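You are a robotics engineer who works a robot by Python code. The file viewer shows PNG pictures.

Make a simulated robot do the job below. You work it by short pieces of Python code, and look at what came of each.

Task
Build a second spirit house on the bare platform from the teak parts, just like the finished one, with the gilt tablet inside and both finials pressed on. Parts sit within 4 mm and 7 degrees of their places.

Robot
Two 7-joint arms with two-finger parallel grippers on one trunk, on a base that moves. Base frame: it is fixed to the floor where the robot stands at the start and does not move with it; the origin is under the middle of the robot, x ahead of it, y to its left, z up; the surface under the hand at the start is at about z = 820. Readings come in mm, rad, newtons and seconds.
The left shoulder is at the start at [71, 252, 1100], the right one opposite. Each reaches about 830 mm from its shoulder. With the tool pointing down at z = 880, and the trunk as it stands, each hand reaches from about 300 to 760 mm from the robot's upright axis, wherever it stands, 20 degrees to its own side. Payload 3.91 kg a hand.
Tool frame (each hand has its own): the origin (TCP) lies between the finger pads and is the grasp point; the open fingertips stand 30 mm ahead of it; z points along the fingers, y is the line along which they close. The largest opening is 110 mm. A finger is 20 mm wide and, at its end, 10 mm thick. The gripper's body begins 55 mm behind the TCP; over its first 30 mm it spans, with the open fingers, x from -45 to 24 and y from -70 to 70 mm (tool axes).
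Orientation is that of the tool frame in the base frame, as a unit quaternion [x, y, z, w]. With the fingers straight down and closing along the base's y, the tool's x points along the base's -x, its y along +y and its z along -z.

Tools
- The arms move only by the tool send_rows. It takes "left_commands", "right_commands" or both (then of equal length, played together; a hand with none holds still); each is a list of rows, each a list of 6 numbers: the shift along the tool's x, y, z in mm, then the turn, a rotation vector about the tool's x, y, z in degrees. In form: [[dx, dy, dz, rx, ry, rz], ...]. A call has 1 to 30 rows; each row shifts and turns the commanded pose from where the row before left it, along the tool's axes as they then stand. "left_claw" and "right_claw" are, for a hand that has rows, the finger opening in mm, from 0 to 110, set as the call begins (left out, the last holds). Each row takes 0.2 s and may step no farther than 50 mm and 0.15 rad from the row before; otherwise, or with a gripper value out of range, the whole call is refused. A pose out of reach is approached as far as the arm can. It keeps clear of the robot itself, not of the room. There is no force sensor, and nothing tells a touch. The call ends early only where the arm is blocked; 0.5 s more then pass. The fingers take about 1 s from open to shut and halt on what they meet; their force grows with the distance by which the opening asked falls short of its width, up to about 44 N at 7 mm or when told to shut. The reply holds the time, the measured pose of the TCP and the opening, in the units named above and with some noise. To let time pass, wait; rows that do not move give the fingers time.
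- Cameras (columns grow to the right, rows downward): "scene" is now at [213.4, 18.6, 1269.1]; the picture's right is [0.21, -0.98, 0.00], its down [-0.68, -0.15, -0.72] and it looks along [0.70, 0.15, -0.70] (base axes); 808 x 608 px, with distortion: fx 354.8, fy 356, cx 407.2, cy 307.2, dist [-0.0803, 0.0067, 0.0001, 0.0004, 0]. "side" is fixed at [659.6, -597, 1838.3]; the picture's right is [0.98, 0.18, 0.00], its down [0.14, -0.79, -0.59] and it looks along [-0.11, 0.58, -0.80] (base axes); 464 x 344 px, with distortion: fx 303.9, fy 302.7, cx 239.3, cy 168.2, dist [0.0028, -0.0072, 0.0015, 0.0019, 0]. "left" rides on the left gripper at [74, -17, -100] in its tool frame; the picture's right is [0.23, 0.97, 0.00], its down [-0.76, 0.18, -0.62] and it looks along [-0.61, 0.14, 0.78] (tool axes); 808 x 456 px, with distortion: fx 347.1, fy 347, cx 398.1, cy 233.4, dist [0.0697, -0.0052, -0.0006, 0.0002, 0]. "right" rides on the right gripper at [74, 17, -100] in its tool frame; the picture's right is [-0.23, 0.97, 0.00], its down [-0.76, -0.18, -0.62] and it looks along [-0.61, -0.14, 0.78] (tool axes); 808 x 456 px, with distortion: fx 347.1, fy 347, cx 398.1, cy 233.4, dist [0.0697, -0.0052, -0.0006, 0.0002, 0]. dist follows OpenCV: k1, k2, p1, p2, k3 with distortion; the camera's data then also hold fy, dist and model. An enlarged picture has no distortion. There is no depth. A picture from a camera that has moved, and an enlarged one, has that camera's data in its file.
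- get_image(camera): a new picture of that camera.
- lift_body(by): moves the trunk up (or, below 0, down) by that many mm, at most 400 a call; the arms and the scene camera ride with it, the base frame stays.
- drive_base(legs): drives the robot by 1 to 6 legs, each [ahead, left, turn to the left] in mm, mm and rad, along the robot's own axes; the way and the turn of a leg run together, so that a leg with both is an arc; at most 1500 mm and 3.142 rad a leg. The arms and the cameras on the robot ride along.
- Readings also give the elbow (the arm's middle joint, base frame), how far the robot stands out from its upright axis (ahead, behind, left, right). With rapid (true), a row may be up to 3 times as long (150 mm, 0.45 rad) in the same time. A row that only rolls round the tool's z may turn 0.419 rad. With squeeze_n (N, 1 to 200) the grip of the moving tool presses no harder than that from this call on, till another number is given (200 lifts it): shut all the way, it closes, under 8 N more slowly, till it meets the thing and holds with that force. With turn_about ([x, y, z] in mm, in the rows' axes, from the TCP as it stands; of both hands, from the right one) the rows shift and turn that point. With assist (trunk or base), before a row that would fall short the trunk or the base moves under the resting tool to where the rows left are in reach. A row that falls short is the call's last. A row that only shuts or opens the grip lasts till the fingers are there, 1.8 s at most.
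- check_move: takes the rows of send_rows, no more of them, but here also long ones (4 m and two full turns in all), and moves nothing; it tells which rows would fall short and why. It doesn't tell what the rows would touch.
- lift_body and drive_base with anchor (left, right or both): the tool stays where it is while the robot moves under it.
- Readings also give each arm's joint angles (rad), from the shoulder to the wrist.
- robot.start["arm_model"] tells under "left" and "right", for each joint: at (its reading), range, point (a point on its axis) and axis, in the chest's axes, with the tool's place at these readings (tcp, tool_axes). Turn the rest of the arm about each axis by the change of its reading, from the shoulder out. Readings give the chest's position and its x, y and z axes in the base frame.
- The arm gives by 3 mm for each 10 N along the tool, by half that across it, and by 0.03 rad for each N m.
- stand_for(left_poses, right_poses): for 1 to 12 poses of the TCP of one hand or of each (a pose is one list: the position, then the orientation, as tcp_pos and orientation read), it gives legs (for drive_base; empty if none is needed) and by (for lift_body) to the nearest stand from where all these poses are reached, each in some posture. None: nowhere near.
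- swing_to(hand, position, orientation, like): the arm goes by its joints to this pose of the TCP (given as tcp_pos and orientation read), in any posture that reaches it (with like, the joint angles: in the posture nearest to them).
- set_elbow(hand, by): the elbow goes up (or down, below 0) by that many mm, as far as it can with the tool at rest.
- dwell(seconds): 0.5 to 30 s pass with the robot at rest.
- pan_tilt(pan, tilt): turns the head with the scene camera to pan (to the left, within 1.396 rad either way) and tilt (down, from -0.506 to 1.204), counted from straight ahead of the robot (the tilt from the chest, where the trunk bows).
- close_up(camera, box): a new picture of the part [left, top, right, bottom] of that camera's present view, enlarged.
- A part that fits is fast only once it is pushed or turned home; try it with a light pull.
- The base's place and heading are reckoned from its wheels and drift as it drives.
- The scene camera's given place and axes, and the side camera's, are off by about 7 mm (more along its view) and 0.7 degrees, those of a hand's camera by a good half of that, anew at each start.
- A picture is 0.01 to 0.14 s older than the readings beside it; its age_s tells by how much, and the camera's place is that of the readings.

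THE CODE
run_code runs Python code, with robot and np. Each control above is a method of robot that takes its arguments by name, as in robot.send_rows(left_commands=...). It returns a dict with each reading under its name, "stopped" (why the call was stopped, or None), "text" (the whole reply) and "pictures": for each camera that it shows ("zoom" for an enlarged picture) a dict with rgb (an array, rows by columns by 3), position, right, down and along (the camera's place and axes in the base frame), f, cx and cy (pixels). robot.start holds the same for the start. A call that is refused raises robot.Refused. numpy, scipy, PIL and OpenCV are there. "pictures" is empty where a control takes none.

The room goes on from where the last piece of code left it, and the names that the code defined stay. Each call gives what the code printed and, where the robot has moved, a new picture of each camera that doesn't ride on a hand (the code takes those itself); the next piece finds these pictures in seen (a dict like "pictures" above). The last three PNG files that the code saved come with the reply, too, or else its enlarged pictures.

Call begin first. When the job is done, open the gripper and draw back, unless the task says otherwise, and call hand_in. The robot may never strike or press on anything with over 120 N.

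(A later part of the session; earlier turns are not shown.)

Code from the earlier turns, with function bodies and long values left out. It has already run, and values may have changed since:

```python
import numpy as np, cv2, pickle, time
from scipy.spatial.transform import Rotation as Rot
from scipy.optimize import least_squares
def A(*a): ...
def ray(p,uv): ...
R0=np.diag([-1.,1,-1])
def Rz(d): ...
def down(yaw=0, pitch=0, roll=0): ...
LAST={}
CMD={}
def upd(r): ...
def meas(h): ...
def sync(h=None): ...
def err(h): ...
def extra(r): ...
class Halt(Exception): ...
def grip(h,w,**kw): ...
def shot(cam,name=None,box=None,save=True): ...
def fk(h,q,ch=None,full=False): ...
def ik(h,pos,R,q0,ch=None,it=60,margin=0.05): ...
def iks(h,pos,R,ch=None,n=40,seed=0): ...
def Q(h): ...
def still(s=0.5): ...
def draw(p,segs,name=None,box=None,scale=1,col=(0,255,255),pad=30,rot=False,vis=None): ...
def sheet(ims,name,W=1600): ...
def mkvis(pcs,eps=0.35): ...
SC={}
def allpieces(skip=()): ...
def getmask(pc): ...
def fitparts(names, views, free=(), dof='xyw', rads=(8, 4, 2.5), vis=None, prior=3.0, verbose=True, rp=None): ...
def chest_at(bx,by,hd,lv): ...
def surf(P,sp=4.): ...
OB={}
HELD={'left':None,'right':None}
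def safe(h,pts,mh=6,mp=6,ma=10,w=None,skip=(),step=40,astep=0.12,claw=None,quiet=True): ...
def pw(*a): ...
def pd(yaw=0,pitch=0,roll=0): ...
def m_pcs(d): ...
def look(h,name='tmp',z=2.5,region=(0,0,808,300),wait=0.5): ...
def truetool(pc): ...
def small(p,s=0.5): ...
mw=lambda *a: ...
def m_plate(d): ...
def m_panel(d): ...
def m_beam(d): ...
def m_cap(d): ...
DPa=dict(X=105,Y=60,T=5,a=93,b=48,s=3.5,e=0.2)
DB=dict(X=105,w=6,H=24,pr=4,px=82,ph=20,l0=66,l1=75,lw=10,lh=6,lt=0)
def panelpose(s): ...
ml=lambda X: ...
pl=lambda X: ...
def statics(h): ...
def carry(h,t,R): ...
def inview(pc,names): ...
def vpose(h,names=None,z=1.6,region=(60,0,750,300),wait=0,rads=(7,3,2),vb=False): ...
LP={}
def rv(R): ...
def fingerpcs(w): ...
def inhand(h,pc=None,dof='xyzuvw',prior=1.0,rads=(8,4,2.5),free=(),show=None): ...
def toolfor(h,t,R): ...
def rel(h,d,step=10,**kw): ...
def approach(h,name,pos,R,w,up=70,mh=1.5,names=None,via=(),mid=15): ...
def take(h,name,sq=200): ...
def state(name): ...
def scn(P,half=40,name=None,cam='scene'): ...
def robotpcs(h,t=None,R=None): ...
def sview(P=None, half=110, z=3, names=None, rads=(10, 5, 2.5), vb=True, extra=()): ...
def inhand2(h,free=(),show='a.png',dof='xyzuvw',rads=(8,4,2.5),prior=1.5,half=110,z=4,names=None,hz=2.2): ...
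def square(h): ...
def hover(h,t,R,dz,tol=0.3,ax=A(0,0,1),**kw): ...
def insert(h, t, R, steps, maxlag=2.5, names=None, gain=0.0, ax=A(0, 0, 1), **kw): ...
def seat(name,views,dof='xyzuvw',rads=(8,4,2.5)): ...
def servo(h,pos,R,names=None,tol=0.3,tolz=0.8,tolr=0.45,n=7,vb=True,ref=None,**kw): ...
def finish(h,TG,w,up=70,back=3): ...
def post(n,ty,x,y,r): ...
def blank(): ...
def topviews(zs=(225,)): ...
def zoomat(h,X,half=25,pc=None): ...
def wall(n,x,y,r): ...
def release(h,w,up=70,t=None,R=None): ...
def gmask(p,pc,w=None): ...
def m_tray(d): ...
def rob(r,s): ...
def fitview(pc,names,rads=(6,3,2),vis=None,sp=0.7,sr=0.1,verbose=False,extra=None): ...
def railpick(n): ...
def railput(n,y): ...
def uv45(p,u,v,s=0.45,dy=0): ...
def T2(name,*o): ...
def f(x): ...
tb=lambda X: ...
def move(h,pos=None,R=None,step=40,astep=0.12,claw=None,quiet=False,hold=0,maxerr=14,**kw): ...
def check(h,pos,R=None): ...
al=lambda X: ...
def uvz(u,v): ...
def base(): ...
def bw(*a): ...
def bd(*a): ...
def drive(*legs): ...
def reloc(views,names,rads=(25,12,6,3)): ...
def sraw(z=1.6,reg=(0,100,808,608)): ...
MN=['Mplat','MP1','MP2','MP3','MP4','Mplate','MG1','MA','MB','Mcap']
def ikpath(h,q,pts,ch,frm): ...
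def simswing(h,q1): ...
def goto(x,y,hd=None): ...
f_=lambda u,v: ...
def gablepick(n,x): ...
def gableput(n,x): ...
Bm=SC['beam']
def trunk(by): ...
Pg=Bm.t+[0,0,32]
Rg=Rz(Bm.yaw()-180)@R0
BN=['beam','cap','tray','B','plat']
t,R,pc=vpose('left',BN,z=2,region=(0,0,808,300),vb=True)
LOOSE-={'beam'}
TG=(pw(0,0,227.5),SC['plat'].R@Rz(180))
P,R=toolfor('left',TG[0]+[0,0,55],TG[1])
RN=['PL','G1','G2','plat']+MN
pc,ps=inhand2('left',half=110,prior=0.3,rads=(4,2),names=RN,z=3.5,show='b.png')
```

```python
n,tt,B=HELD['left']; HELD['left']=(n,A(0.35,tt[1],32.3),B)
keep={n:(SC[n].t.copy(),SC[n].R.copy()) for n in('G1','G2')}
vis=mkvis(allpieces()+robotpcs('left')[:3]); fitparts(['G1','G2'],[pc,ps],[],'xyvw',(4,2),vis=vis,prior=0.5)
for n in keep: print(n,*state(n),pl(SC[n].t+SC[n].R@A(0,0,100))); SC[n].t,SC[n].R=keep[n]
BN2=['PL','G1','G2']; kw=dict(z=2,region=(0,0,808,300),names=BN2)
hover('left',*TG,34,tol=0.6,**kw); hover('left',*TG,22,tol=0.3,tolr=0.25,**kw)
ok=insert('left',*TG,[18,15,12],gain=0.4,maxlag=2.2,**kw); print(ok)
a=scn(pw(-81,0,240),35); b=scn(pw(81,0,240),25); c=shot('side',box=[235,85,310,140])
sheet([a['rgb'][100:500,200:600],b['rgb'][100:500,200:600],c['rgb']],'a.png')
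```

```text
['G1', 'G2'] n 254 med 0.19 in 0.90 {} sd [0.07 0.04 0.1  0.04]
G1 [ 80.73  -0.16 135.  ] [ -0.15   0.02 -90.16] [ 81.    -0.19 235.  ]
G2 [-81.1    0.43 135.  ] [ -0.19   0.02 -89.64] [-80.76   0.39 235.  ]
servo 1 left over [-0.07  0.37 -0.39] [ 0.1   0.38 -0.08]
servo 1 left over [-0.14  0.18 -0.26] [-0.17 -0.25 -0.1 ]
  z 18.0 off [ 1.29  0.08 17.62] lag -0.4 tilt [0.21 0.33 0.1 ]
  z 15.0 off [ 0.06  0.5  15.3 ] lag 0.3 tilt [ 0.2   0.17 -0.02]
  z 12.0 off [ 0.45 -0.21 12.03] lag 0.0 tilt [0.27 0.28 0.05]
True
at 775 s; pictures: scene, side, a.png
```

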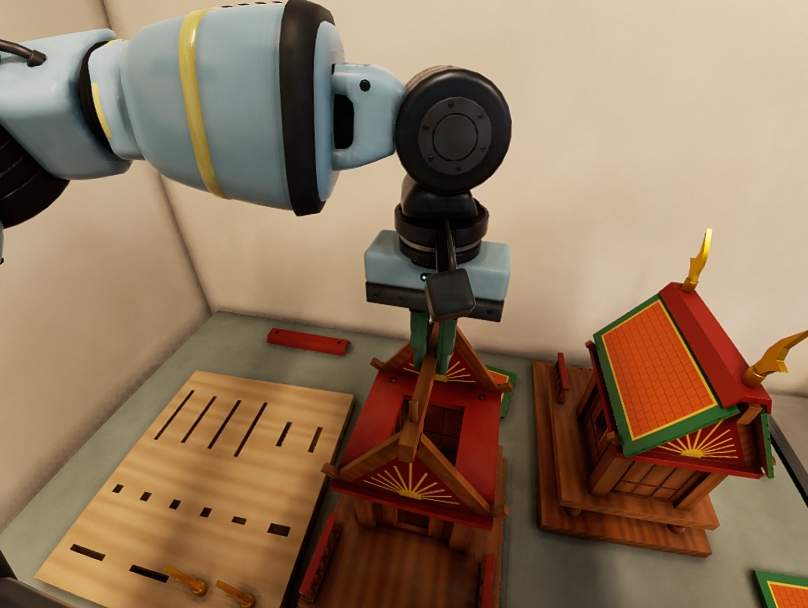

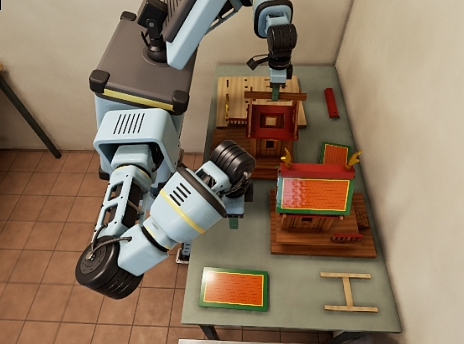

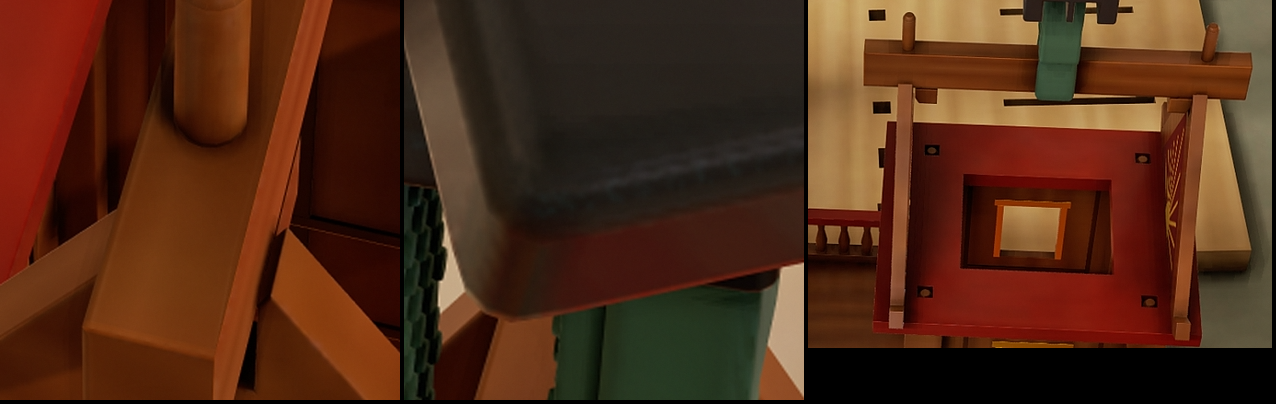

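```python
ok=insert('left',*TG,[9,6,3,0,-2.5],gain=0.4,maxlag=2.2,**kw); print(ok,state('beam'))
if state('beam')[0][2]<228.8:
    finish('left',TG,26,65,back=2)
    safe('left',[(pw(0,130,330),pd(-40)),(pw(-10,170,300),pd(-90,25))],mh=10); grip('left',110); t,R,pc=vpose('left',RN,z=2.2,vb=True); ps=sview(pw(0,0,200),half=130,z=3,names=RN)
    seat('beam',[pc,ps]); seat(['G1','G2'],[pc,ps]); sheet([small(pc,0.6)],'a.png')
```

```text
z 9.0 off [-0.54 -0.26  9.11] lag 0.1 tilt [0.24 0.21 0.05]
  z 6.0 off [-0.8   0.47  6.67] lag 0.7 tilt [0.18 0.19 0.01]
  z 3.0 off [-0.74  0.49  3.26] lag 0.3 tilt [ 0.23  0.21 -0.01]
  z 0.0 off [ 0.52 -0.06  0.03] lag 0.0 tilt [0.23 0.3  0.02]
  z -2.5 off [ 0.36 -0.22 -0.59] lag 1.9 tilt [0.24 0.16 0.06]
True (array([  0.36,  -0.22, 226.91]), array([  -0.24,   -0.16, -179.94]))
left opening 25.7 err [-0.48  0.15 -0.4 ] [ 0.14 -0.21  0.12] left joints allow a turn about the tool's z of: [4.363, -2.269]
left opening 110.0 err [ 0.33 -0.84  0.86] [-0.06  0.29 -0.08] left joints allow a turn about the tool's z of: [2.443, -4.014]
view [ 1.74 -0.52 -0.93  0.08  0.14  0.08] n 615 med 0.41 in 0.80
view [ 0.47 -0.26 -0.45 -0.    0.09 -0.03] n 845 med 0.29 in 0.91
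['beam'] n 101 med 0.11 in 0.88 {} sd [0.45 0.13 0.59 0.2  0.17 0.04]
beam [  0.21  -0.05 227.12] [ -0.39   0.02 179.8 ]
['G1', 'G2'] n 387 med 0.13 in 0.93 {} sd [0.24 0.08 0.25 0.06 0.13 0.08]
G1 [ 79.98  -0.26 135.75] [  0.     0.07 -90.1 ]
G2 [-81.43   0.08 135.69] [  0.12   0.05 -89.76]
at 784 s; pictures: scene, side, a.png
```

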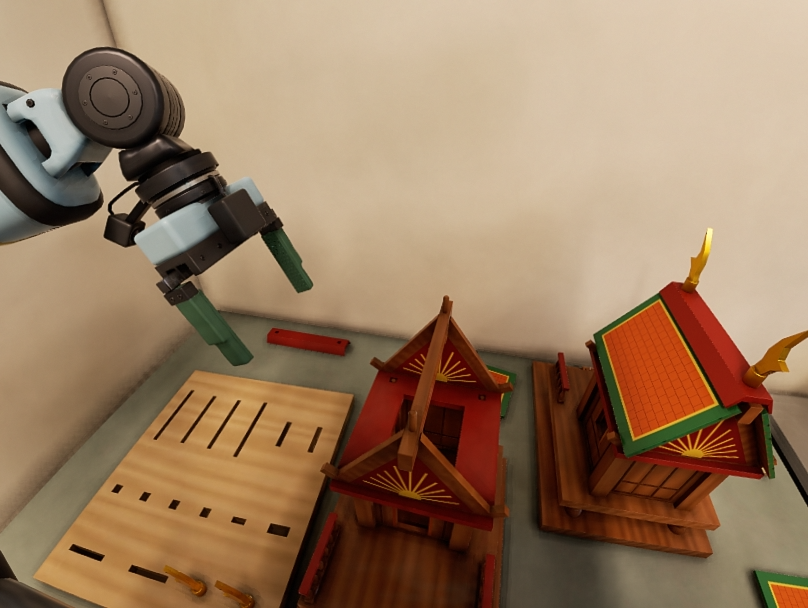

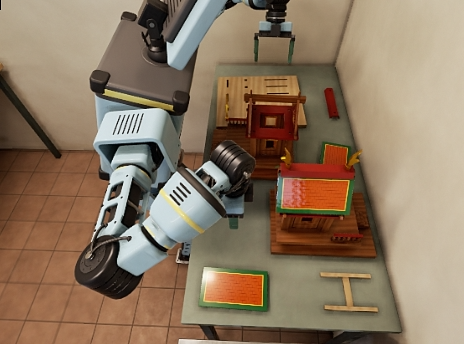

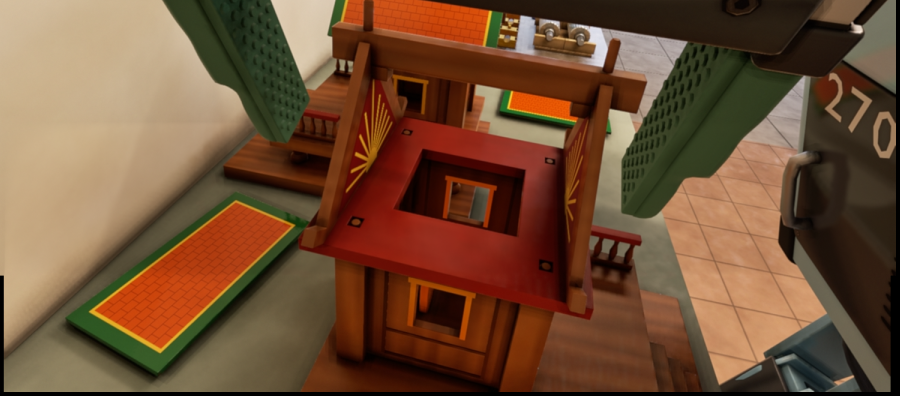

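```python
blank()
for n,x in(('G1',81),('G2',-81)): SC[n].t,SC[n].R=pw(x,0,135),SC['plat'].R@Rz(-90)
SC['beam'].t,SC['beam'].R=pw(0,0,227.3),SC['plat'].R@Rz(180)
tW=lambda *a: OB['table'].t+OB['table'].R@A(*a); TR=OB['table'].R
print('B',tb(SC['B'].t),SC['B'].yaw()-OB['table'].yaw(),'Mplat edge',tb(SC['Mplat'].t+SC['Mplat'].R@A(-100,-125,-55.8)),tb(SC['Mplat'].t+SC['Mplat'].R@A(-220,-125,-55.8)),tb(SC['plat'].t))
def wedgeR(hd,th):
    # tool heading hd (table frame), th below the horizontal, camera toward the robot, +y finger is the lower one
    z=A(np.cos(np.radians(hd))*np.cos(np.radians(th)),np.sin(np.radians(hd))*np.cos(np.radians(th)),-np.sin(np.radians(th))); x=A(np.sin(np.radians(hd)),-np.cos(np.radians(hd)),0)
    return OB['table'].R@np.c_[x,np.cross(z,x),z]
print(TR.T@wedgeR(-90,50))
def tipto(X,R,w): return X-R@A(0,w/2,29)
for st in[(-150,-660,-10),(-150,-620,-10),(-150,-620,-18)]:
    O=tW(st[0],st[1],0); ch=chest_at(O[0],O[1],st[2]+8.65,0); print(st)
    for nm,X,R in[('drag',tW(563,-622,16),wedgeR(-65,50)),('w0',tW(535,-616,6),wedgeR(-90,50)),('w1',tW(535,-660,125),wedgeR(-90,45)),('up',tW(520,-560,220),wedgeR(-70,30))]:
        s=iks('left',tipto(X,R,30),R,ch,n=25); s=[a for a in s if a[1][0]>1.2]
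        print('  ',nm,[(round(m,2),q.round(2),tb(e).round()) for m,q,e in s[:2]])
```

```text
B [ 550.23 -678.79    8.31] 77.63175221663663 Mplat edge [ 481.46 -827.29   22.35] [ 601.45 -828.7    22.35] [ 275.31 -643.51   77.98]
[[-1.   -0.    0.  ]
 [ 0.    0.77 -0.64]
 [ 0.   -0.64 -0.77]]
(-150, -660, -10)
   drag [(np.float64(0.99), array([ 1.76,  0.59, -1.25,  1.24,  1.55, -0.96,  1.12]), array([ 268., -311.,  192.])), (np.float64(0.98), array([ 1.77,  0.59, -1.27,  1.24, -1.58,  0.95, -2.02]), array([ 269., -310.,  194.]))]
   w0 [(np.float64(0.88), array([ 1.82,  0.56, -1.36,  1.07,  1.94, -1.12,  0.51]), array([ 275., -321.,  205.])), (np.float64(0.8), array([ 1.73,  0.53, -1.16,  1.07,  1.78, -1.21,  0.53]), array([ 271., -327.,  183.]))]
   w1 [(np.float64(0.75), array([ 1.92,  0.5 , -1.18,  1.1 ,  1.89, -1.25,  0.67]), array([ 287., -340.,  238.])), (np.float64(0.56), array([ 1.8 ,  0.44, -0.92,  1.1 , -1.45,  1.38, -2.44]), array([ 285., -355.,  208.]))]
   up [(np.float64(0.9), array([ 1.8 ,  0.9 , -0.94,  1.56, -1.28,  1.03, -2.1 ]), array([ 226., -219.,  231.])), (np.float64(0.86), array([ 1.68,  0.82, -0.73,  1.56,  1.74, -1.14,  1.07]), array([ 230., -234.,  202.]))]
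(-150, -620, -10)
   drag [(np.float64(0.92), array([ 1.88,  0.52, -1.46,  1.19, -1.49,  0.85, -1.97]), array([ 282., -296.,  218.])), (np.float64(0.89), array([ 1.76,  0.49, -1.23,  1.19,  1.48, -0.97,  1.18]), array([ 276., -301.,  188.]))]
   w0 [(np.float64(0.83), array([ 1.76,  0.45, -1.2 ,  1.03,  1.77, -1.17,  0.57]), array([ 279., -314.,  186.])), (np.float64(0.55), array([ 1.53,  0.29, -0.63,  1.03,  1.29, -1.46,  0.56]), array([ 262., -353.,  128.]))]
   w1 [(np.float64(0.79), array([ 1.94,  0.41, -1.22,  1.04,  1.89, -1.22,  0.7 ]), array([ 293., -330.,  243.])), (np.float64(0.58), array([ 1.83,  0.36, -0.96,  1.04, -1.47,  1.34, -2.42]), array([ 291., -343.,  214.]))]
   up [(np.float64(0.95), array([ 1.87,  0.84, -1.05,  1.56, -1.31,  0.95, -2.03]), array([ 240., -195.,  241.])), (np.float64(0.95), array([ 1.76,  0.79, -0.86,  1.56, -1.42,  1.06, -2.  ]), array([ 243., -208.,  215.]))]
(-150, -620, -18)
   drag [(np.float64(1.08), array([ 1.71,  0.75, -1.22,  1.4 , -1.67,  0.93, -1.86]), array([ 297., -281.,  191.])), (np.float64(0.93), array([ 1.55,  0.68, -0.94,  1.4 ,  1.32, -1.08,  1.25]), array([ 287., -293.,  153.]))]
   w0 [(np.float64(0.87), array([ 1.67,  0.71, -1.14,  1.26,  1.76, -1.14,  0.67]), array([ 297., -290.,  181.])), (np.float64(0.55), array([ 1.56,  0.65, -0.91,  1.26, -1.54,  1.25, -2.46]), array([ 290., -301.,  153.]))]
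   w1 [(np.float64(0.81), array([ 1.87,  0.67, -1.15,  1.28,  1.85, -1.2 ,  0.81]), array([ 315., -308.,  231.])), (np.float64(0.69), array([ 1.78,  0.63, -0.97,  1.28, -1.42,  1.29, -2.31]), array([ 313., -318.,  208.]))]
   up [(np.float64(0.8), array([ 1.55,  0.96, -0.6 ,  1.71, -1.47,  1.11, -1.94]), array([ 257., -208.,  195.])), (np.float64(0.8), array([ 1.57,  0.98, -0.64,  1.71, -1.45,  1.09, -1.94]), array([ 256., -204.,  200.]))]
at 784 s; pictures: a.png
```

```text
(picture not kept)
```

```python
blank(); sync('left')
safe('left',[(tW(380,-380,340),wedgeR(-50,65))],mh=20); grip('left',0)
O=tW(-150,-660,0); goto(O[0],O[1],-1.4); trunk(-100); robot.pan_tilt(pan=0.25,tilt=0.6)
print(LAST['left_elbow'],LAST['right_elbow'])
ST=MN+['plat','tray','P1','P2','P3','P4','R1','R2','G1','G2','PL']
reloc([sraw()],ST,(25,10,4)); grip('left',60)
safe('left',[(tW(500,-480,200),wedgeR(-70,60)),(tW(560,-570,110),wedgeR(-80,65))],mh=20,quiet=False); print(Q('left'),tb(LAST['left_elbow']))
pc=look('left',z=2.2); reloc([pc],['B','Mplat','MP1','MP2','MP3','MP4','plat'],(10,5,3))
sheet([draw(pc,np.concatenate([SC[n].edges() for n in('B','Mplat','plat')]),vis=mkvis(allpieces()),rot=True,scale=0.6)],'a.png')
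```

```text
left opening 0.0 err [0.96 1.14 0.14] [ 0.19 -0.12  0.47] left joints allow a turn about the tool's z of: [4.363, -1.745]
drive None  [204.9, 154.8, 0.158] table frame [-150.8  -657.13 -821.06] [229.6, 153.0, 1216.8]
drive None  [211.4, 151.5, -0.031] table frame [-144.85 -661.34 -821.06] [229.0, 152.0, 1216.6]
trunk None  [-366.0, 148.0] [261.4, 150.1, 1111.2] [ 737.2  449.2 1060.6] [ 489.9 -253.9 1061.4]
[478.9, 671.6, 1076.2] [282.1, -437.4, 1111.6]
reloc [ 0.05 -0.63 -0.23 -0.08] n 1738 med 0.45
reloc [-0.06  0.06  0.03 -0.01] n 1759 med 0.35
reloc [-0.1   0.02  0.04 -0.01] n 1737 med 0.30
left opening 60.3 err [ 1.6  0.2 -0.2] [-0.14 -0.02  0.13] left joints allow a turn about the tool's z of: [4.363, -1.571]
left [895.1 343.3 933. ] [-0.68  0.02  2.1 ] [ 0.02 -0.3   0.08] {'hand': (40, None), 'held': (99, None), 'arm': (42, None)}
[ 1.82  0.49 -0.98  1.05  1.43 -1.52  0.81] [ 282.87 -340.63  217.2 ]
reloc [-1.04 -0.41 -1.06 -0.11] n 219 med 0.43
reloc [-0.06  0.02  0.14 -0.  ] n 220 med 0.41
reloc [ 0. -0. -0.  0.] n 220 med 0.41
at 799 s; pictures: scene, side, a.png
```

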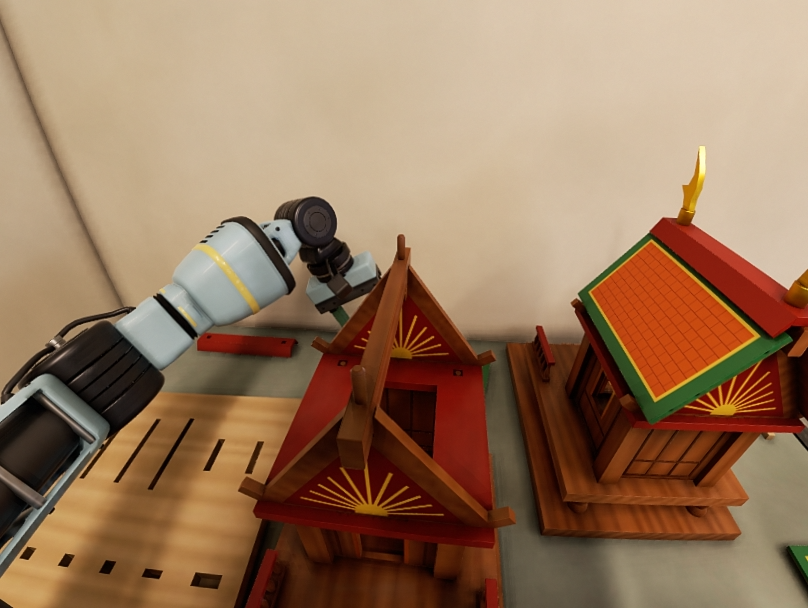

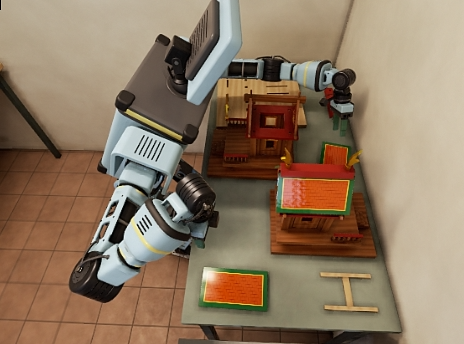

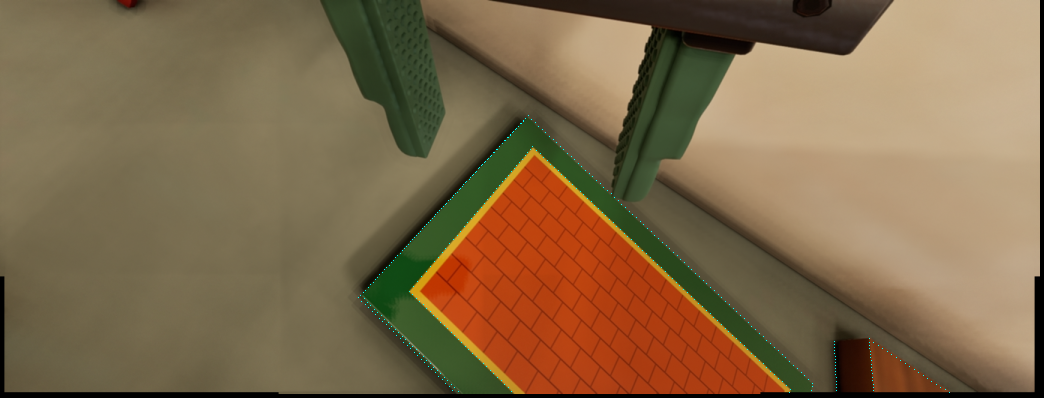

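```python
Bp=SC['B']; Bp.R=Rz(Bp.yaw()); TR=OB['table'].R; print(tb(Bp.t))
grip('left',0); Rd=wedgeR(-68,58); X=Bp.t+Bp.R@A(58,0,6); tipl=A(0,8,29)
safe('left',[(X+[0,0,25]-Rd@tipl,Rd)],mh=10,quiet=False)
def pview(h,n,dof='xyzw',rads=(10,5,3),prior=3,show=None,vb=False):
    pc=look(h,z=1.8,region=(0,0,808,300),wait=0); vis=mkvis(SC[n].pieces()+SC['Mplat'].pieces()+SC['plat'].pieces())
    s=fitparts([n],[pc],[],dof,rads,vis=vis,prior=prior,verbose=vb); t,R=truetool(pc); p=SC[n]; LP[h]=pc
    if show: draw(pc,np.concatenate([SC[k].edges() for k in(n,'Mplat','plat')]),show,vis=mkvis(allpieces()),rot=True,scale=0.8)
    return t,R,pc,(np.abs(s.fun)<0.63).mean()
def tipin(n,t,R,tip): p=SC[n]; return (t+R@tip-p.t)@p.R
for dz in(0,-15,-5,-2,-2,-2):
    if dz: rel('left',(0,0,dz),step=5)
    t,R,pc,q=pview('left','B'); print(dz,'tip',tipin('B',t,R,tipl),'cmd',tb(CMD['left'][0]+Rd@tipl),'B',tb(Bp.t),round(q,2))
blank()
```

```text
[ 550.23 -678.79    8.31]
left opening 0.2 err [-0.48 -0.28  2.4 ] [-0.   -0.19  0.06] left joints allow a turn about the tool's z of: [3.665, -2.094]
left [902.4 298.  890.5] [ 1.35 -0.79  2.38] [ 0.02 -0.03  0.03] {'hand': (23.0, 'B'), 'held': (99, None), 'arm': (20.5, 'G1')}
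0 tip [56.09 -2.26 32.21] cmd [ 562.66 -622.14   39.31] B [ 549.58 -676.92    8.96] 0.69
-15 tip [55.16 -2.9  17.52] cmd [ 562.66 -622.14   24.31] B [ 549.52 -677.93    7.56] 1.0
-5 tip [56.48 -2.28 11.7 ] cmd [ 562.66 -622.14   19.31] B [ 549.58 -677.63    8.85] 0.65
-2 tip [56.44 -2.32  9.18] cmd [ 562.66 -622.14   17.31] B [ 549.65 -678.12    8.94] 0.66
-2 tip [55.55 -1.69  8.69] cmd [ 562.66 -622.14   15.31] B [ 550.14 -677.57    7.27] 0.78
-2 tip [56.32 -2.25  6.8 ] cmd [ 562.66 -622.14   13.31] B [ 549.51 -677.79    8.43] 0.64
at 804 s; pictures: scene, side, a.png
```

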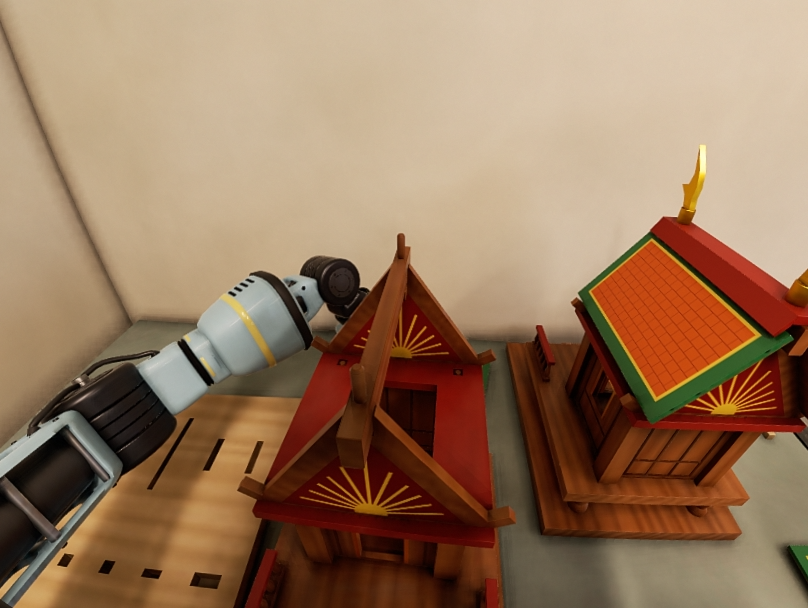

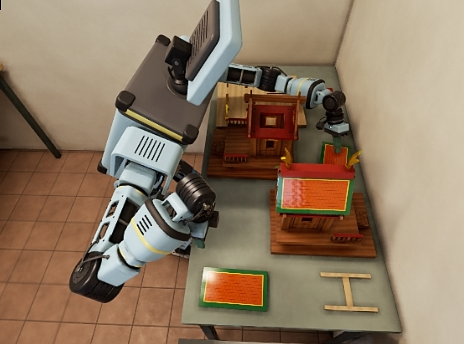

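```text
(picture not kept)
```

```python
def housepts(names): return np.vstack([surf(p,8) for n in names for p in SC[n].pieces()])
HP_=housepts(['G1','G2','PL','beam'])
def segd(X,a,b): t=np.clip((X-a)@(b-a)/((b-a)@(b-a)),0,1); return np.linalg.norm(X-a-t[:,None]*(b-a),axis=1).min()
def armd(h,P=None,R=None,X=None):
    q=Q(h) if P is None else ik(h,P,R,Q(h))[0]; J=fk(h,q,None,True)[2]; X=HP_ if X is None else X
    return round(segd(X,J[3],J[5])),round(segd(X,J[1],J[3]))
rel('left',(0,0,4)); tip0=CMD['left'][0]+Rd@tipl; Rd=wedgeR(-85,58); print(armd('left'),armd('left',tip0-Rd@tipl,Rd),armd('left',tip0+TR@A(-28,-28,0)-Rd@tipl,Rd))
print(check('left',[(tip0-Rd@tipl,Rd),(tip0+TR@A(-28,-28,-7)-Rd@tipl,Rd)]))
move('left',tip0-Rd@tipl,Rd,quiet=True)
for dz in(-3,-2,-2):
    rel('left',(0,0,dz),step=3); t,R,pc,q=pview('left','B'); print(dz,'tip',tipin('B',t,R,tipl),'cmd',tb(CMD['left'][0]+Rd@tipl),err('left'),round(q,2))
blank()
```

```text
(116, 171) (122, 155) (104, 160)
every row is in reach
-3 tip [55.86 -1.59  6.75] cmd [ 562.66 -622.14   14.31] (array([-0.21, -2.93,  0.98]), array([-0.23, -0.11, -0.1 ])) 0.67
-2 tip [55.79 -1.59  6.62] cmd [ 562.66 -622.14   12.31] (array([-0.31, -3.03,  2.88]), array([-0.25, -0.22, -0.05])) 0.66
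-2 tip [55.8  -1.61  6.5 ] cmd [ 562.66 -622.14   10.31] (array([-0.31, -2.93,  4.88]), array([-0.36, -0.23, -0.06])) 0.68
at 807 s; pictures: scene, side, a.png
```

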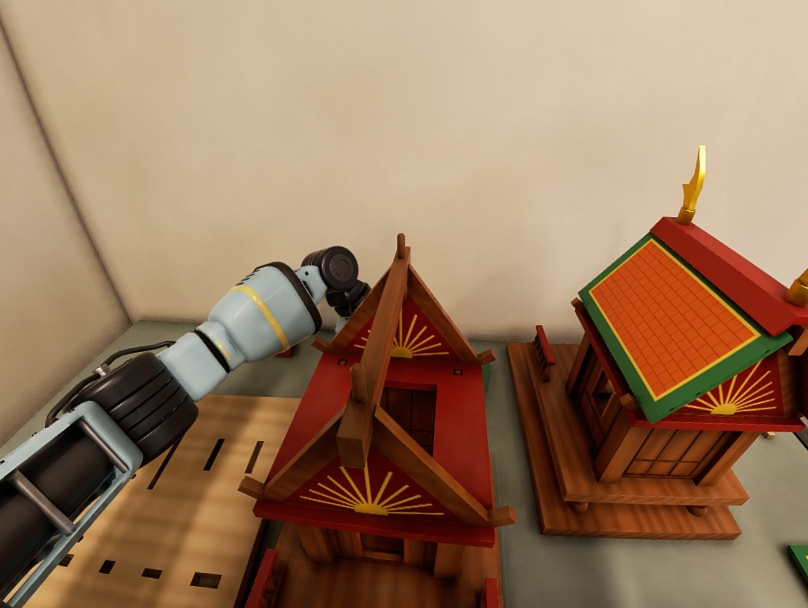

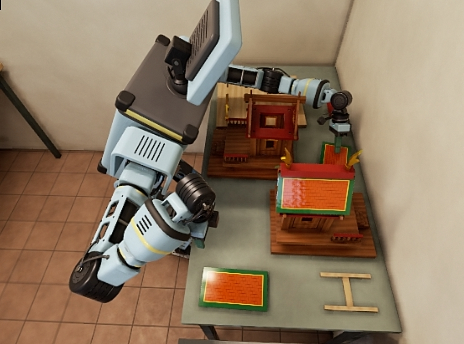

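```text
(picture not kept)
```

```python
rel('left',(0,0,2))
def dragstep(d):
    X0=Bp.t+Bp.R@A(56,-1.6,0); far=Bp.t+Bp.R@A(-73,0,0); X1=X0+TR@A(*d); rel('left',TR@A(*d),step=3)
    Rn=Rz(np.degrees(np.arctan2(*(X1-far)[1::-1]))); Bp.R=Rn; Bp.t=X1-Rn@A(56,-1.6,0)
    t,R,pc,q=pview('left','B',dof='xyw',rads=(16,10,5,3),prior=5,show='a.png'); print('tip',tipin('B',t,R,tipl),'B',tb(Bp.t),round(Bp.yaw()-OB['table'].yaw(),2),err('left')[0],round(q,2))
dragstep((-5,-2,0)); dragstep((-5,-3,0))
```

```text
tip [59.04 -1.72  6.21] B [ 544.83 -682.37    8.8 ] 78.11 [ 1.06 -0.24  2.28] 0.75
tip [58.83 -1.65  6.35] B [ 541.64 -685.02    8.8 ] 79.13 [1.59 0.24 2.78] 0.75
at 809 s; pictures: scene, side, a.png
```

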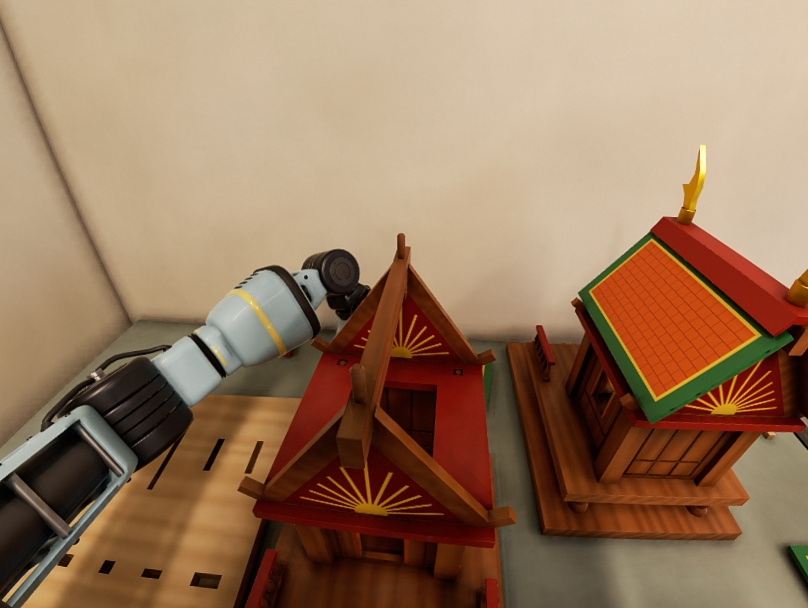

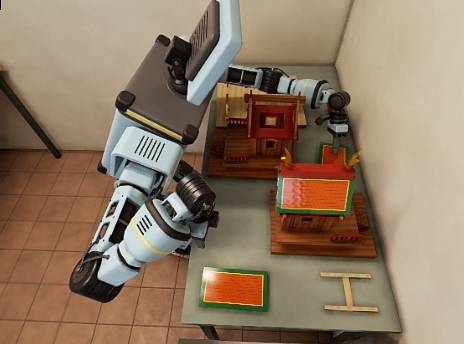

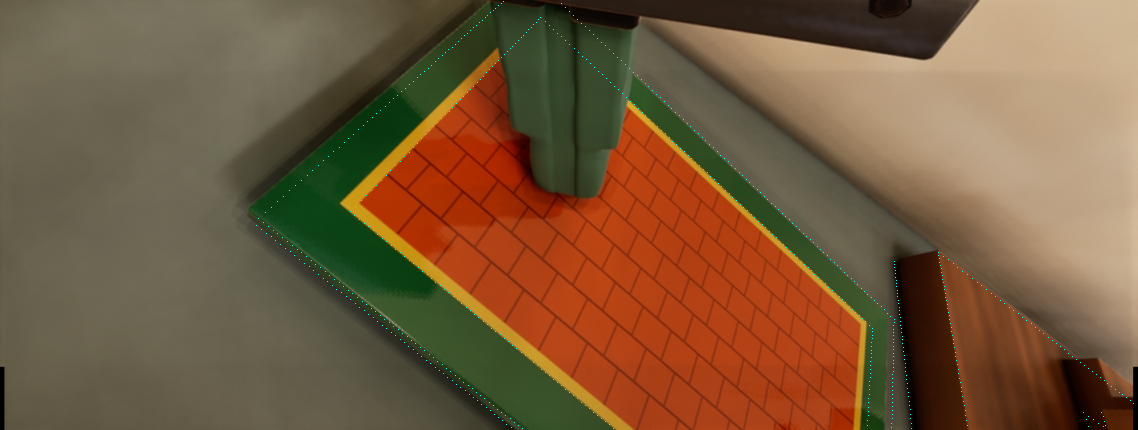

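```python
DPa['s']=3.0; Bp.t=Bp.t+Bp.R@A(3,0,0)
pc=LP['left']; fitparts(['B'],[pc],['s'],'xyzw',(4,3,2),vis=mkvis(Bp.pieces()),prior=2); print(tipin('B',*truetool(pc),tipl))
def rigid(h,n,d,dyaw,tip,**kw):
    p=SC[n]; P,R=CMD[h]; X=P+R@tip; Rn=Rz(dyaw)@R; Xm=meas(h)[0]+R@tip
    move(h,X+d-Rn@tip,Rn,step=3,astep=0.02,quiet=True); p.t=Xm+d+Rz(dyaw)@(p.t-Xm); p.R=Rz(dyaw)@p.R
    t,R,pc,q=pview(h,n,dof='xyw',rads=(6,4,2.5),prior=3,show='a.png'); print('tip',tipin(n,t,R,tip),n,tb(p.t),round(p.yaw()-OB['table'].yaw(),2),err(h)[0],round(q,2),armd(h))
for i in range(3): rigid('left','B',TR@A(-7.5,-5,0),3.4,tipl)
```

```text
['B'] n 35 med 0.13 in 1.00 {'s': 2.97} sd [0.3  0.21 1.34 0.06]
[55.69 -1.05  7.75]
tip [55.26 -0.77  8.31] B [ 537.75 -687.9     7.4 ] 81.92 [ 0.69 -0.72  3.38] 0.5 (115, 163)
tip [55.3  -2.06  8.47] B [ 533.5  -692.67    7.4 ] 85.25 [ 2.8  -0.15  3.48] 0.39 (109, 169)
tip [54.76  0.27  8.73] B [ 528.03 -698.65    7.4 ] 87.39 [ 0.49 -1.45  3.68] 0.43 (101, 174)
at 812 s; pictures: scene, side, a.png
```

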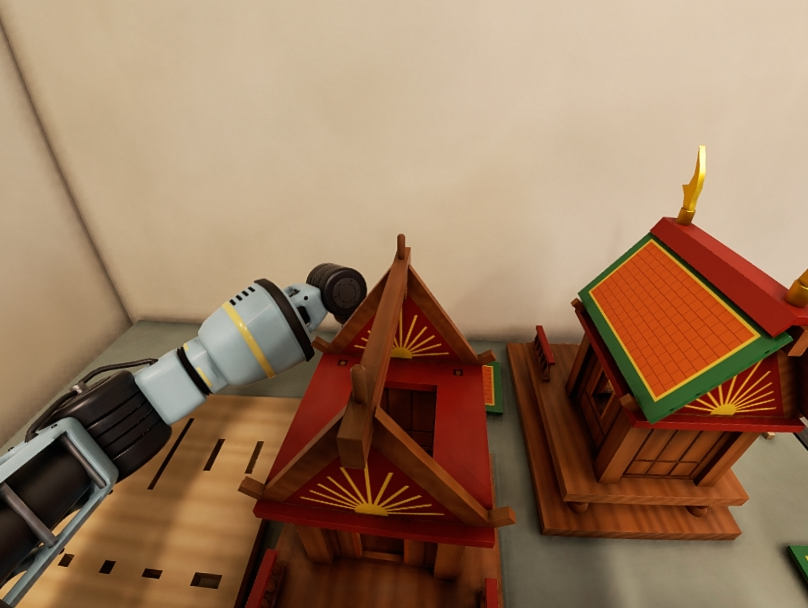

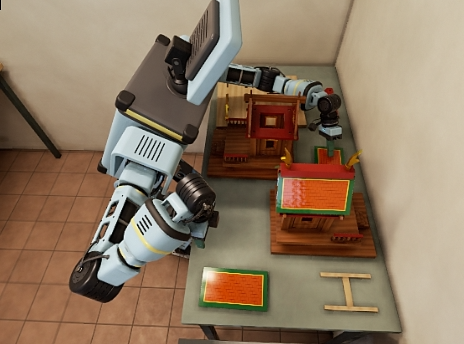

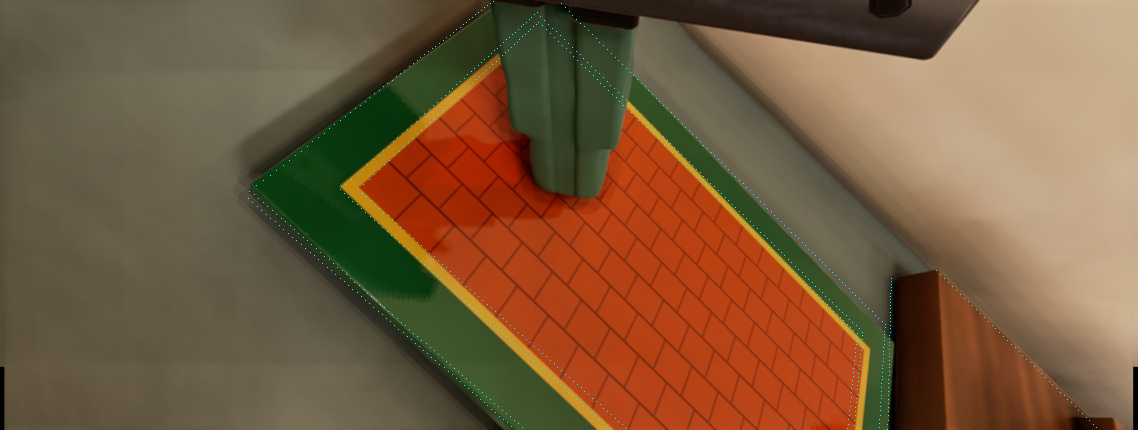

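```python
lib19=r'''
def subdiv(E,L=30):
    out=[]
    for a,b in E:
        n=int(np.ceil(np.linalg.norm(b-a)/L)); P=a+(b-a)*np.linspace(0,1,n+1)[:,None]; out.append(np.stack([P[:-1],P[1:]],1))
    return np.concatenate(out)
_PE={}
def m_panel2(d):
    k=(d['X'],d['Y'],d['T'],d['a'],d['b'],d['s'])
    if k not in _PE: p,E=m_panel(d); _PE[k]=(p,subdiv(E))
    return _PE[k]
def yellow(pc):
    im=pc['rgb'].astype(float); r,g,b=im[...,0],im[...,1],im[...,2]
    return (g>0.66*r)&(g<0.98*r)&(b<0.52*g)&(r>60)&(getmask(pc)>0)
def bandfit(pt,views,dof='xyzuvw',gate=(14,6,3),prior=5,vb=True):
    d=pt.d; a,b=d['a']-d['s']/2,d['b']-d['s']/2; idx=['xyzuvw'.index(c) for c in dof]; rng=np.random.default_rng(0); Ds=[]
    for pc in views:
        v,u=np.nonzero(yellow(pc)); k=rng.permutation(len(u))[:4000]; Ds.append((pc['position'],ray(pc,np.c_[u[k],v[k]])))
    def dist(t,R,Ds):
        out=[]
        for c,D in Ds:
            c=(c-t)@R; D=D@R; s=(d['T']-c[2])/D[:,2]; X=c+D*s[:,None]; out.append(np.where(s>0,np.maximum(np.abs(X[:,0])-a,np.abs(X[:,1])-b),99))
        return out
    for g in gate:
        D2=[(c,D[np.abs(r)<g]) for (c,D),r in zip(Ds,dist(pt.t,pt.R,Ds))]
        def up(x): z=np.zeros(6); z[idx]=x; return pt.t+z[:3],Rot.from_rotvec(np.radians(z[3:])).as_matrix()@pt.R
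        s=least_squares(lambda x:np.r_[rob(np.concatenate(dist(*up(x),D2)),max(2,g/3)),x/prior],np.zeros(len(idx))); pt.t,pt.R=up(s.x)
    if vb: print('band n',len(s.fun),'rms %.2f'%s.fun.std())
def pview(h,n,dof='xyzuvw',show=None,vb=False,bdof=None,gate=(14,6,3),z=1.8):
    pc=look(h,z=z,region=(0,0,808,300),wait=0); p=SC[n]; bandfit(p,[pc],bdof or dof,gate,vb=vb)
    s=fitparts([n],[pc],[],dof,(4,2.5),vis=mkvis(p.pieces()+SC['Mplat'].pieces()+SC['plat'].pieces()),prior=1,verbose=vb); t,R=truetool(pc); LP[h]=pc
    if show: draw(pc,np.concatenate([SC[k].edges() for k in(n,'Mplat','plat')]),show,vis=mkvis(allpieces()),rot=True,scale=0.8)
    return t,R,pc,(np.abs(s.fun)<0.63).mean()
def tstate(n): p=SC[n]; return (p.t-OB['table'].t)@OB['table'].R,Rot.from_matrix(OB['table'].R.T@p.R).as_euler('xyz',degrees=True)
'''
open('lib19.py','w').write(lib19); exec(lib19)
for n in('A','B','MA','MB'): SC[n].f=m_panel2
t,R,pc,q=pview('left','B',show='a.png',vb=True); print(tstate('B'),tipin('B',t,R,tipl),q)
```

```text
band n 4006 rms 0.80
['B'] n 110 med 0.23 in 0.85 {} sd [0.07 0.05 0.18 0.07 0.13 0.07]
(array([ 524.8 , -699.35,    8.96]), array([ 0.12,  0.35, 85.26])) [55.63 -0.85  7.51] 0.8545454545454545
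at 812 s; pictures: a.png
```

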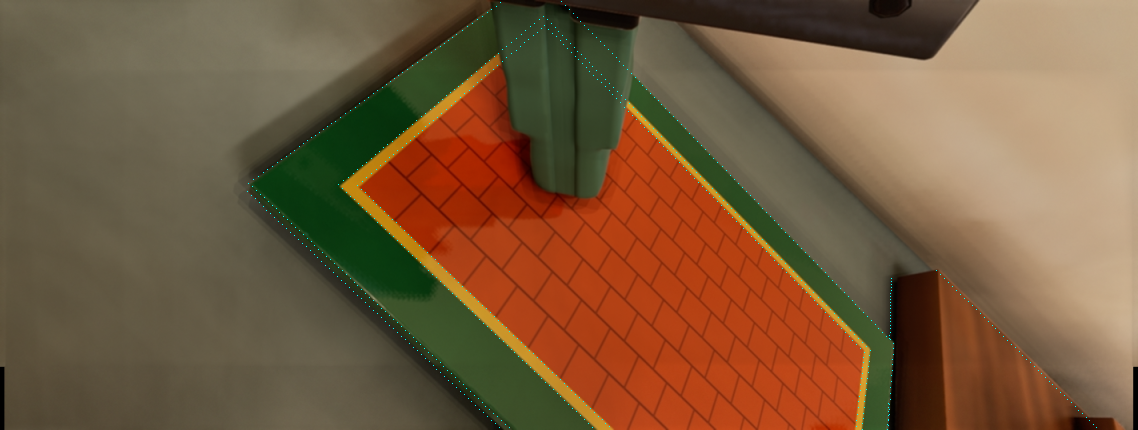

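```python
def rigid(h,n,d,dyaw,tip,show='a.png'):
    p=SC[n]; P,R=CMD[h]; X=P+R@tip; Rn=Rz(dyaw)@R; Xm=meas(h)[0]+R@tip
    move(h,X+d-Rn@tip,Rn,step=3,astep=0.02,quiet=True); p.t=Xm+d+Rz(dyaw)@(p.t-Xm); p.R=Rz(dyaw)@p.R
    t,R,pc,q=pview(h,n,show=show); print('tip',tipin(n,t,R,tip),n,*tstate(n),err(h)[0],round(q,2),armd(h))
rel('left',(0,0,9),step=4); tip0=CMD['left'][0]+CMD['left'][1]@tipl; Rd=wedgeR(-94,58); print(armd('left',tip0+TR@A(-5,-22,0)-Rd@tipl,Rd))
move('left',tip0-Rd@tipl,Rd,quiet=True); rel('left',(0,0,-9),step=3)
t,R,pc,q=pview('left','B'); print(tipin('B',t,R,tipl),*tstate('B'),err('left'))
rigid('left','B',TR@A(-4.5,-7,0),2.5,tipl); rigid('left','B',TR@A(-3.5,-7,0),2.5,tipl)
```

```text
(94, 149)
[55.38 -0.64  6.58] [ 525.96 -699.5     8.32] [ 0.64 -0.07 85.53] (array([ 0.8 , -2.03,  2.88]), array([-0.18, -0.36,  0.02]))
tip [55.49 -0.52  7.04] B [ 523.75 -706.28    8.85] [ 0.52  0.17 86.99] [ 2.24 -1.23  3.38] 0.83 (103, 157)
tip [55.21 -0.36  6.33] B [ 521.48 -712.17    8.72] [ 0.24 -0.06 88.4 ] [ 1.49 -1.05  2.68] 0.76 (99, 158)
at 817 s; pictures: scene, side, a.png
```

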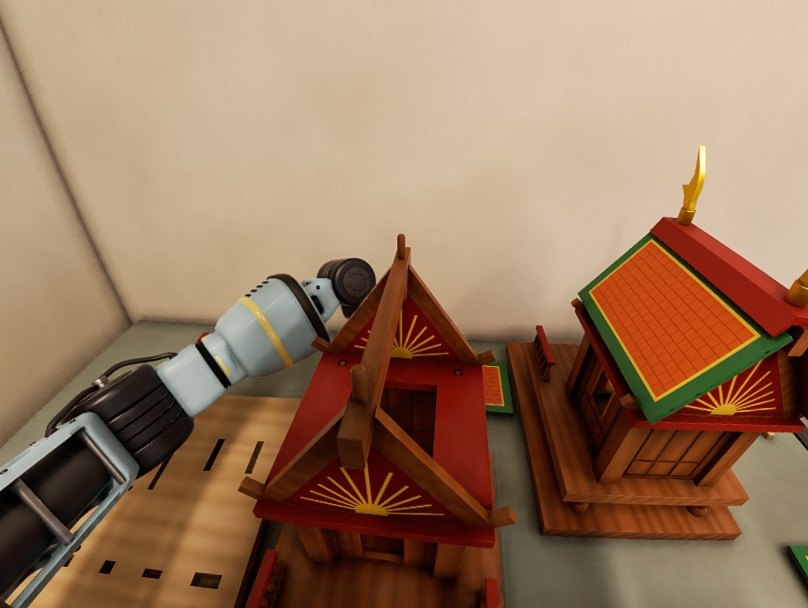

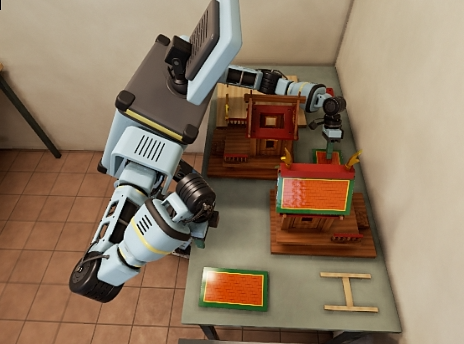

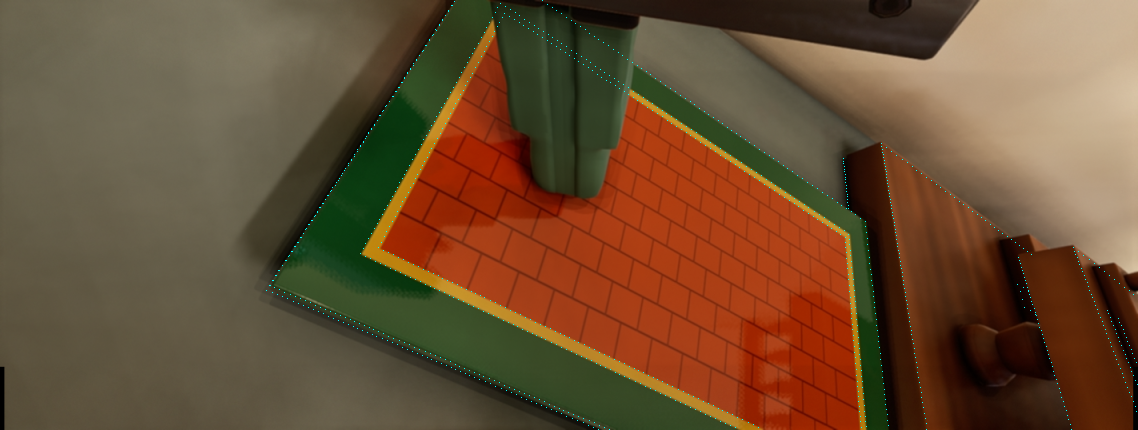

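```python
rel('left',(0,0,25),step=6); sync('left'); w=30; grip('left',w)
hd=tstate('B')[1][2]-180+0.5; Rw=wedgeR(hd,60); ptip=A(0,w/2,30)
X=Bp.t+Bp.R@A(105+8,0,0)
safe('left',[(X+[0,0,35]-Rw@ptip,Rw),(X+[0,0,8]-Rw@ptip,Rw)],mh=3,quiet=False)
for i in range(3):
    t,R,pc,q=pview('left','B',show='a.png'); e=tipin('B',t,R,ptip); print(e,q,tstate('B'))
    tgt=A(112,0,[2,-1.5,-2.7][i]); rel('left',Bp.R@(tgt-e),step=3)
t,R,pc,q=pview('left','B',show='a.png'); print(tipin('B',t,R,ptip),q,tstate('B'),err('left'),armd('left'))
```

```text
left opening 30.1 err [ 0.   0.  -0.1] [0. 0. 0.] left joints allow a turn about the tool's z of: [3.665, -2.269]
left [863.2 311.  868.1] [-1.03  0.33 -2.18] [0.27 0.17 0.16] {'hand': (7.9, 'B'), 'held': (99, None), 'arm': (22.5, 'G1')}
[114.93   2.27   6.68] 0.9256756756756757 (array([ 522.15, -713.95,    8.41]), array([ 0.21,  0.26, 88.24]))
[111.4   -0.92   2.74] 0.9181818181818182 (array([ 521.54, -715.1 ,    7.16]), array([ 0.07,  0.22, 88.11]))
[112.81   0.06  -1.45] 0.95 (array([ 521.01, -713.51,    8.71]), array([ 0.17,  0.31, 88.24]))
[112.18   0.05  -2.4 ] 0.9724137931034482 (array([ 520.86, -713.24,    8.73]), array([ 0.15,  0.31, 88.27])) (array([-2.26,  0.85, -0.82]), array([0.27, 0.2 , 0.27])) (129, 176)
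at 823 s; pictures: scene, side, a.png
```

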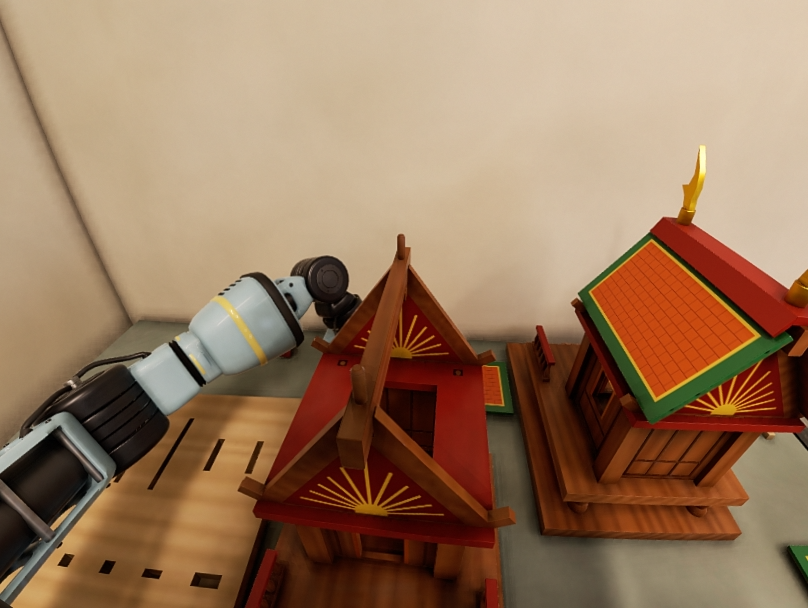

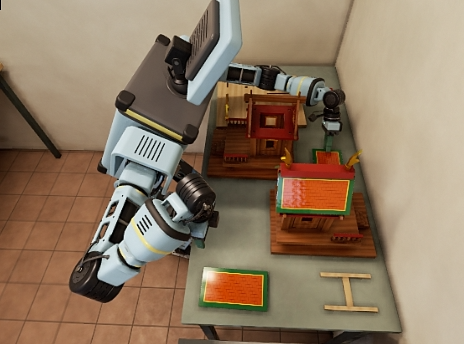

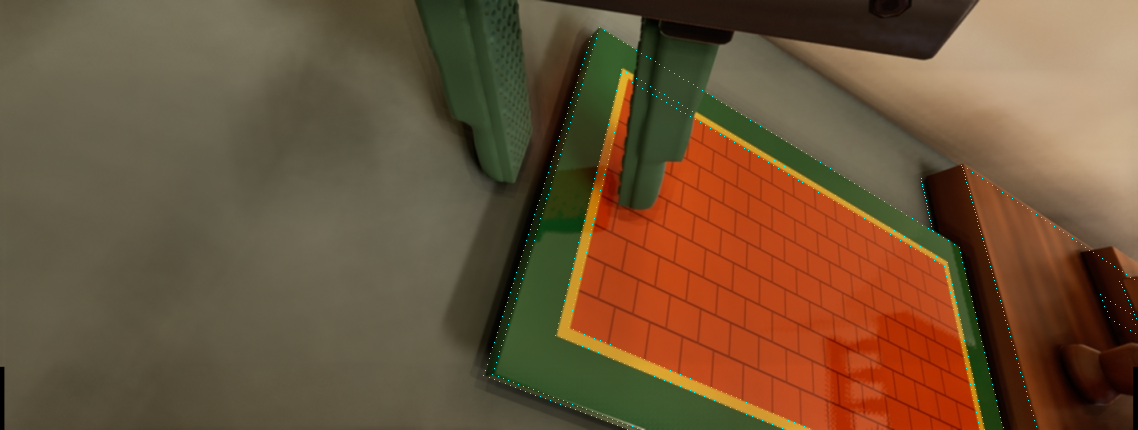

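```python
def rep(show=None):
    t,R,pc,q=pview('left','B',show=show); s_=tstate('B'); print('tip',tipin('B',t,R,ptip),'B',s_[0],s_[1],'err',err('left')[0]@TR,round(q,2)); return t,R
rel('left',(0,0,-1.5),step=2); rep()
ax=Rz(Bp.yaw())@A(-1,0,0)
rel('left',ax*8,step=2); rep()
for d in(5,3,2):
    rel('left',ax*d,step=2); Bp.t=Bp.t+ax*d*0.7; rep('a.png')
```

```text
tip [111.98   0.03  -2.47] B [ 520.92 -713.05    8.82] [ 0.15  0.33 88.26] err [-2.01  1.14  0.68] 0.95
tip [107.13  -0.26  -2.53] B [ 521.69 -714.15    7.97] [ 0.07  0.19 88.16] err [0.01 2.52 0.58] 0.92
tip [103.2    0.03  -2.54] B [ 521.38 -714.55    7.83] [ 0.03  0.3  88.23] err [-1.04  3.35 -0.82] 0.93
tip [103.23  -0.04  -2.51] B [ 521.08 -717.7     7.74] [ 0.12  0.26 88.25] err [-1.15  4.25 -0.42] 0.9
tip [103.23  -0.17  -2.51] B [ 521.76 -720.25    8.04] [ 0.07  0.27 88.37] err [-0.69  3.37 -0.12] 0.92
at 826 s; pictures: scene, side, a.png
```

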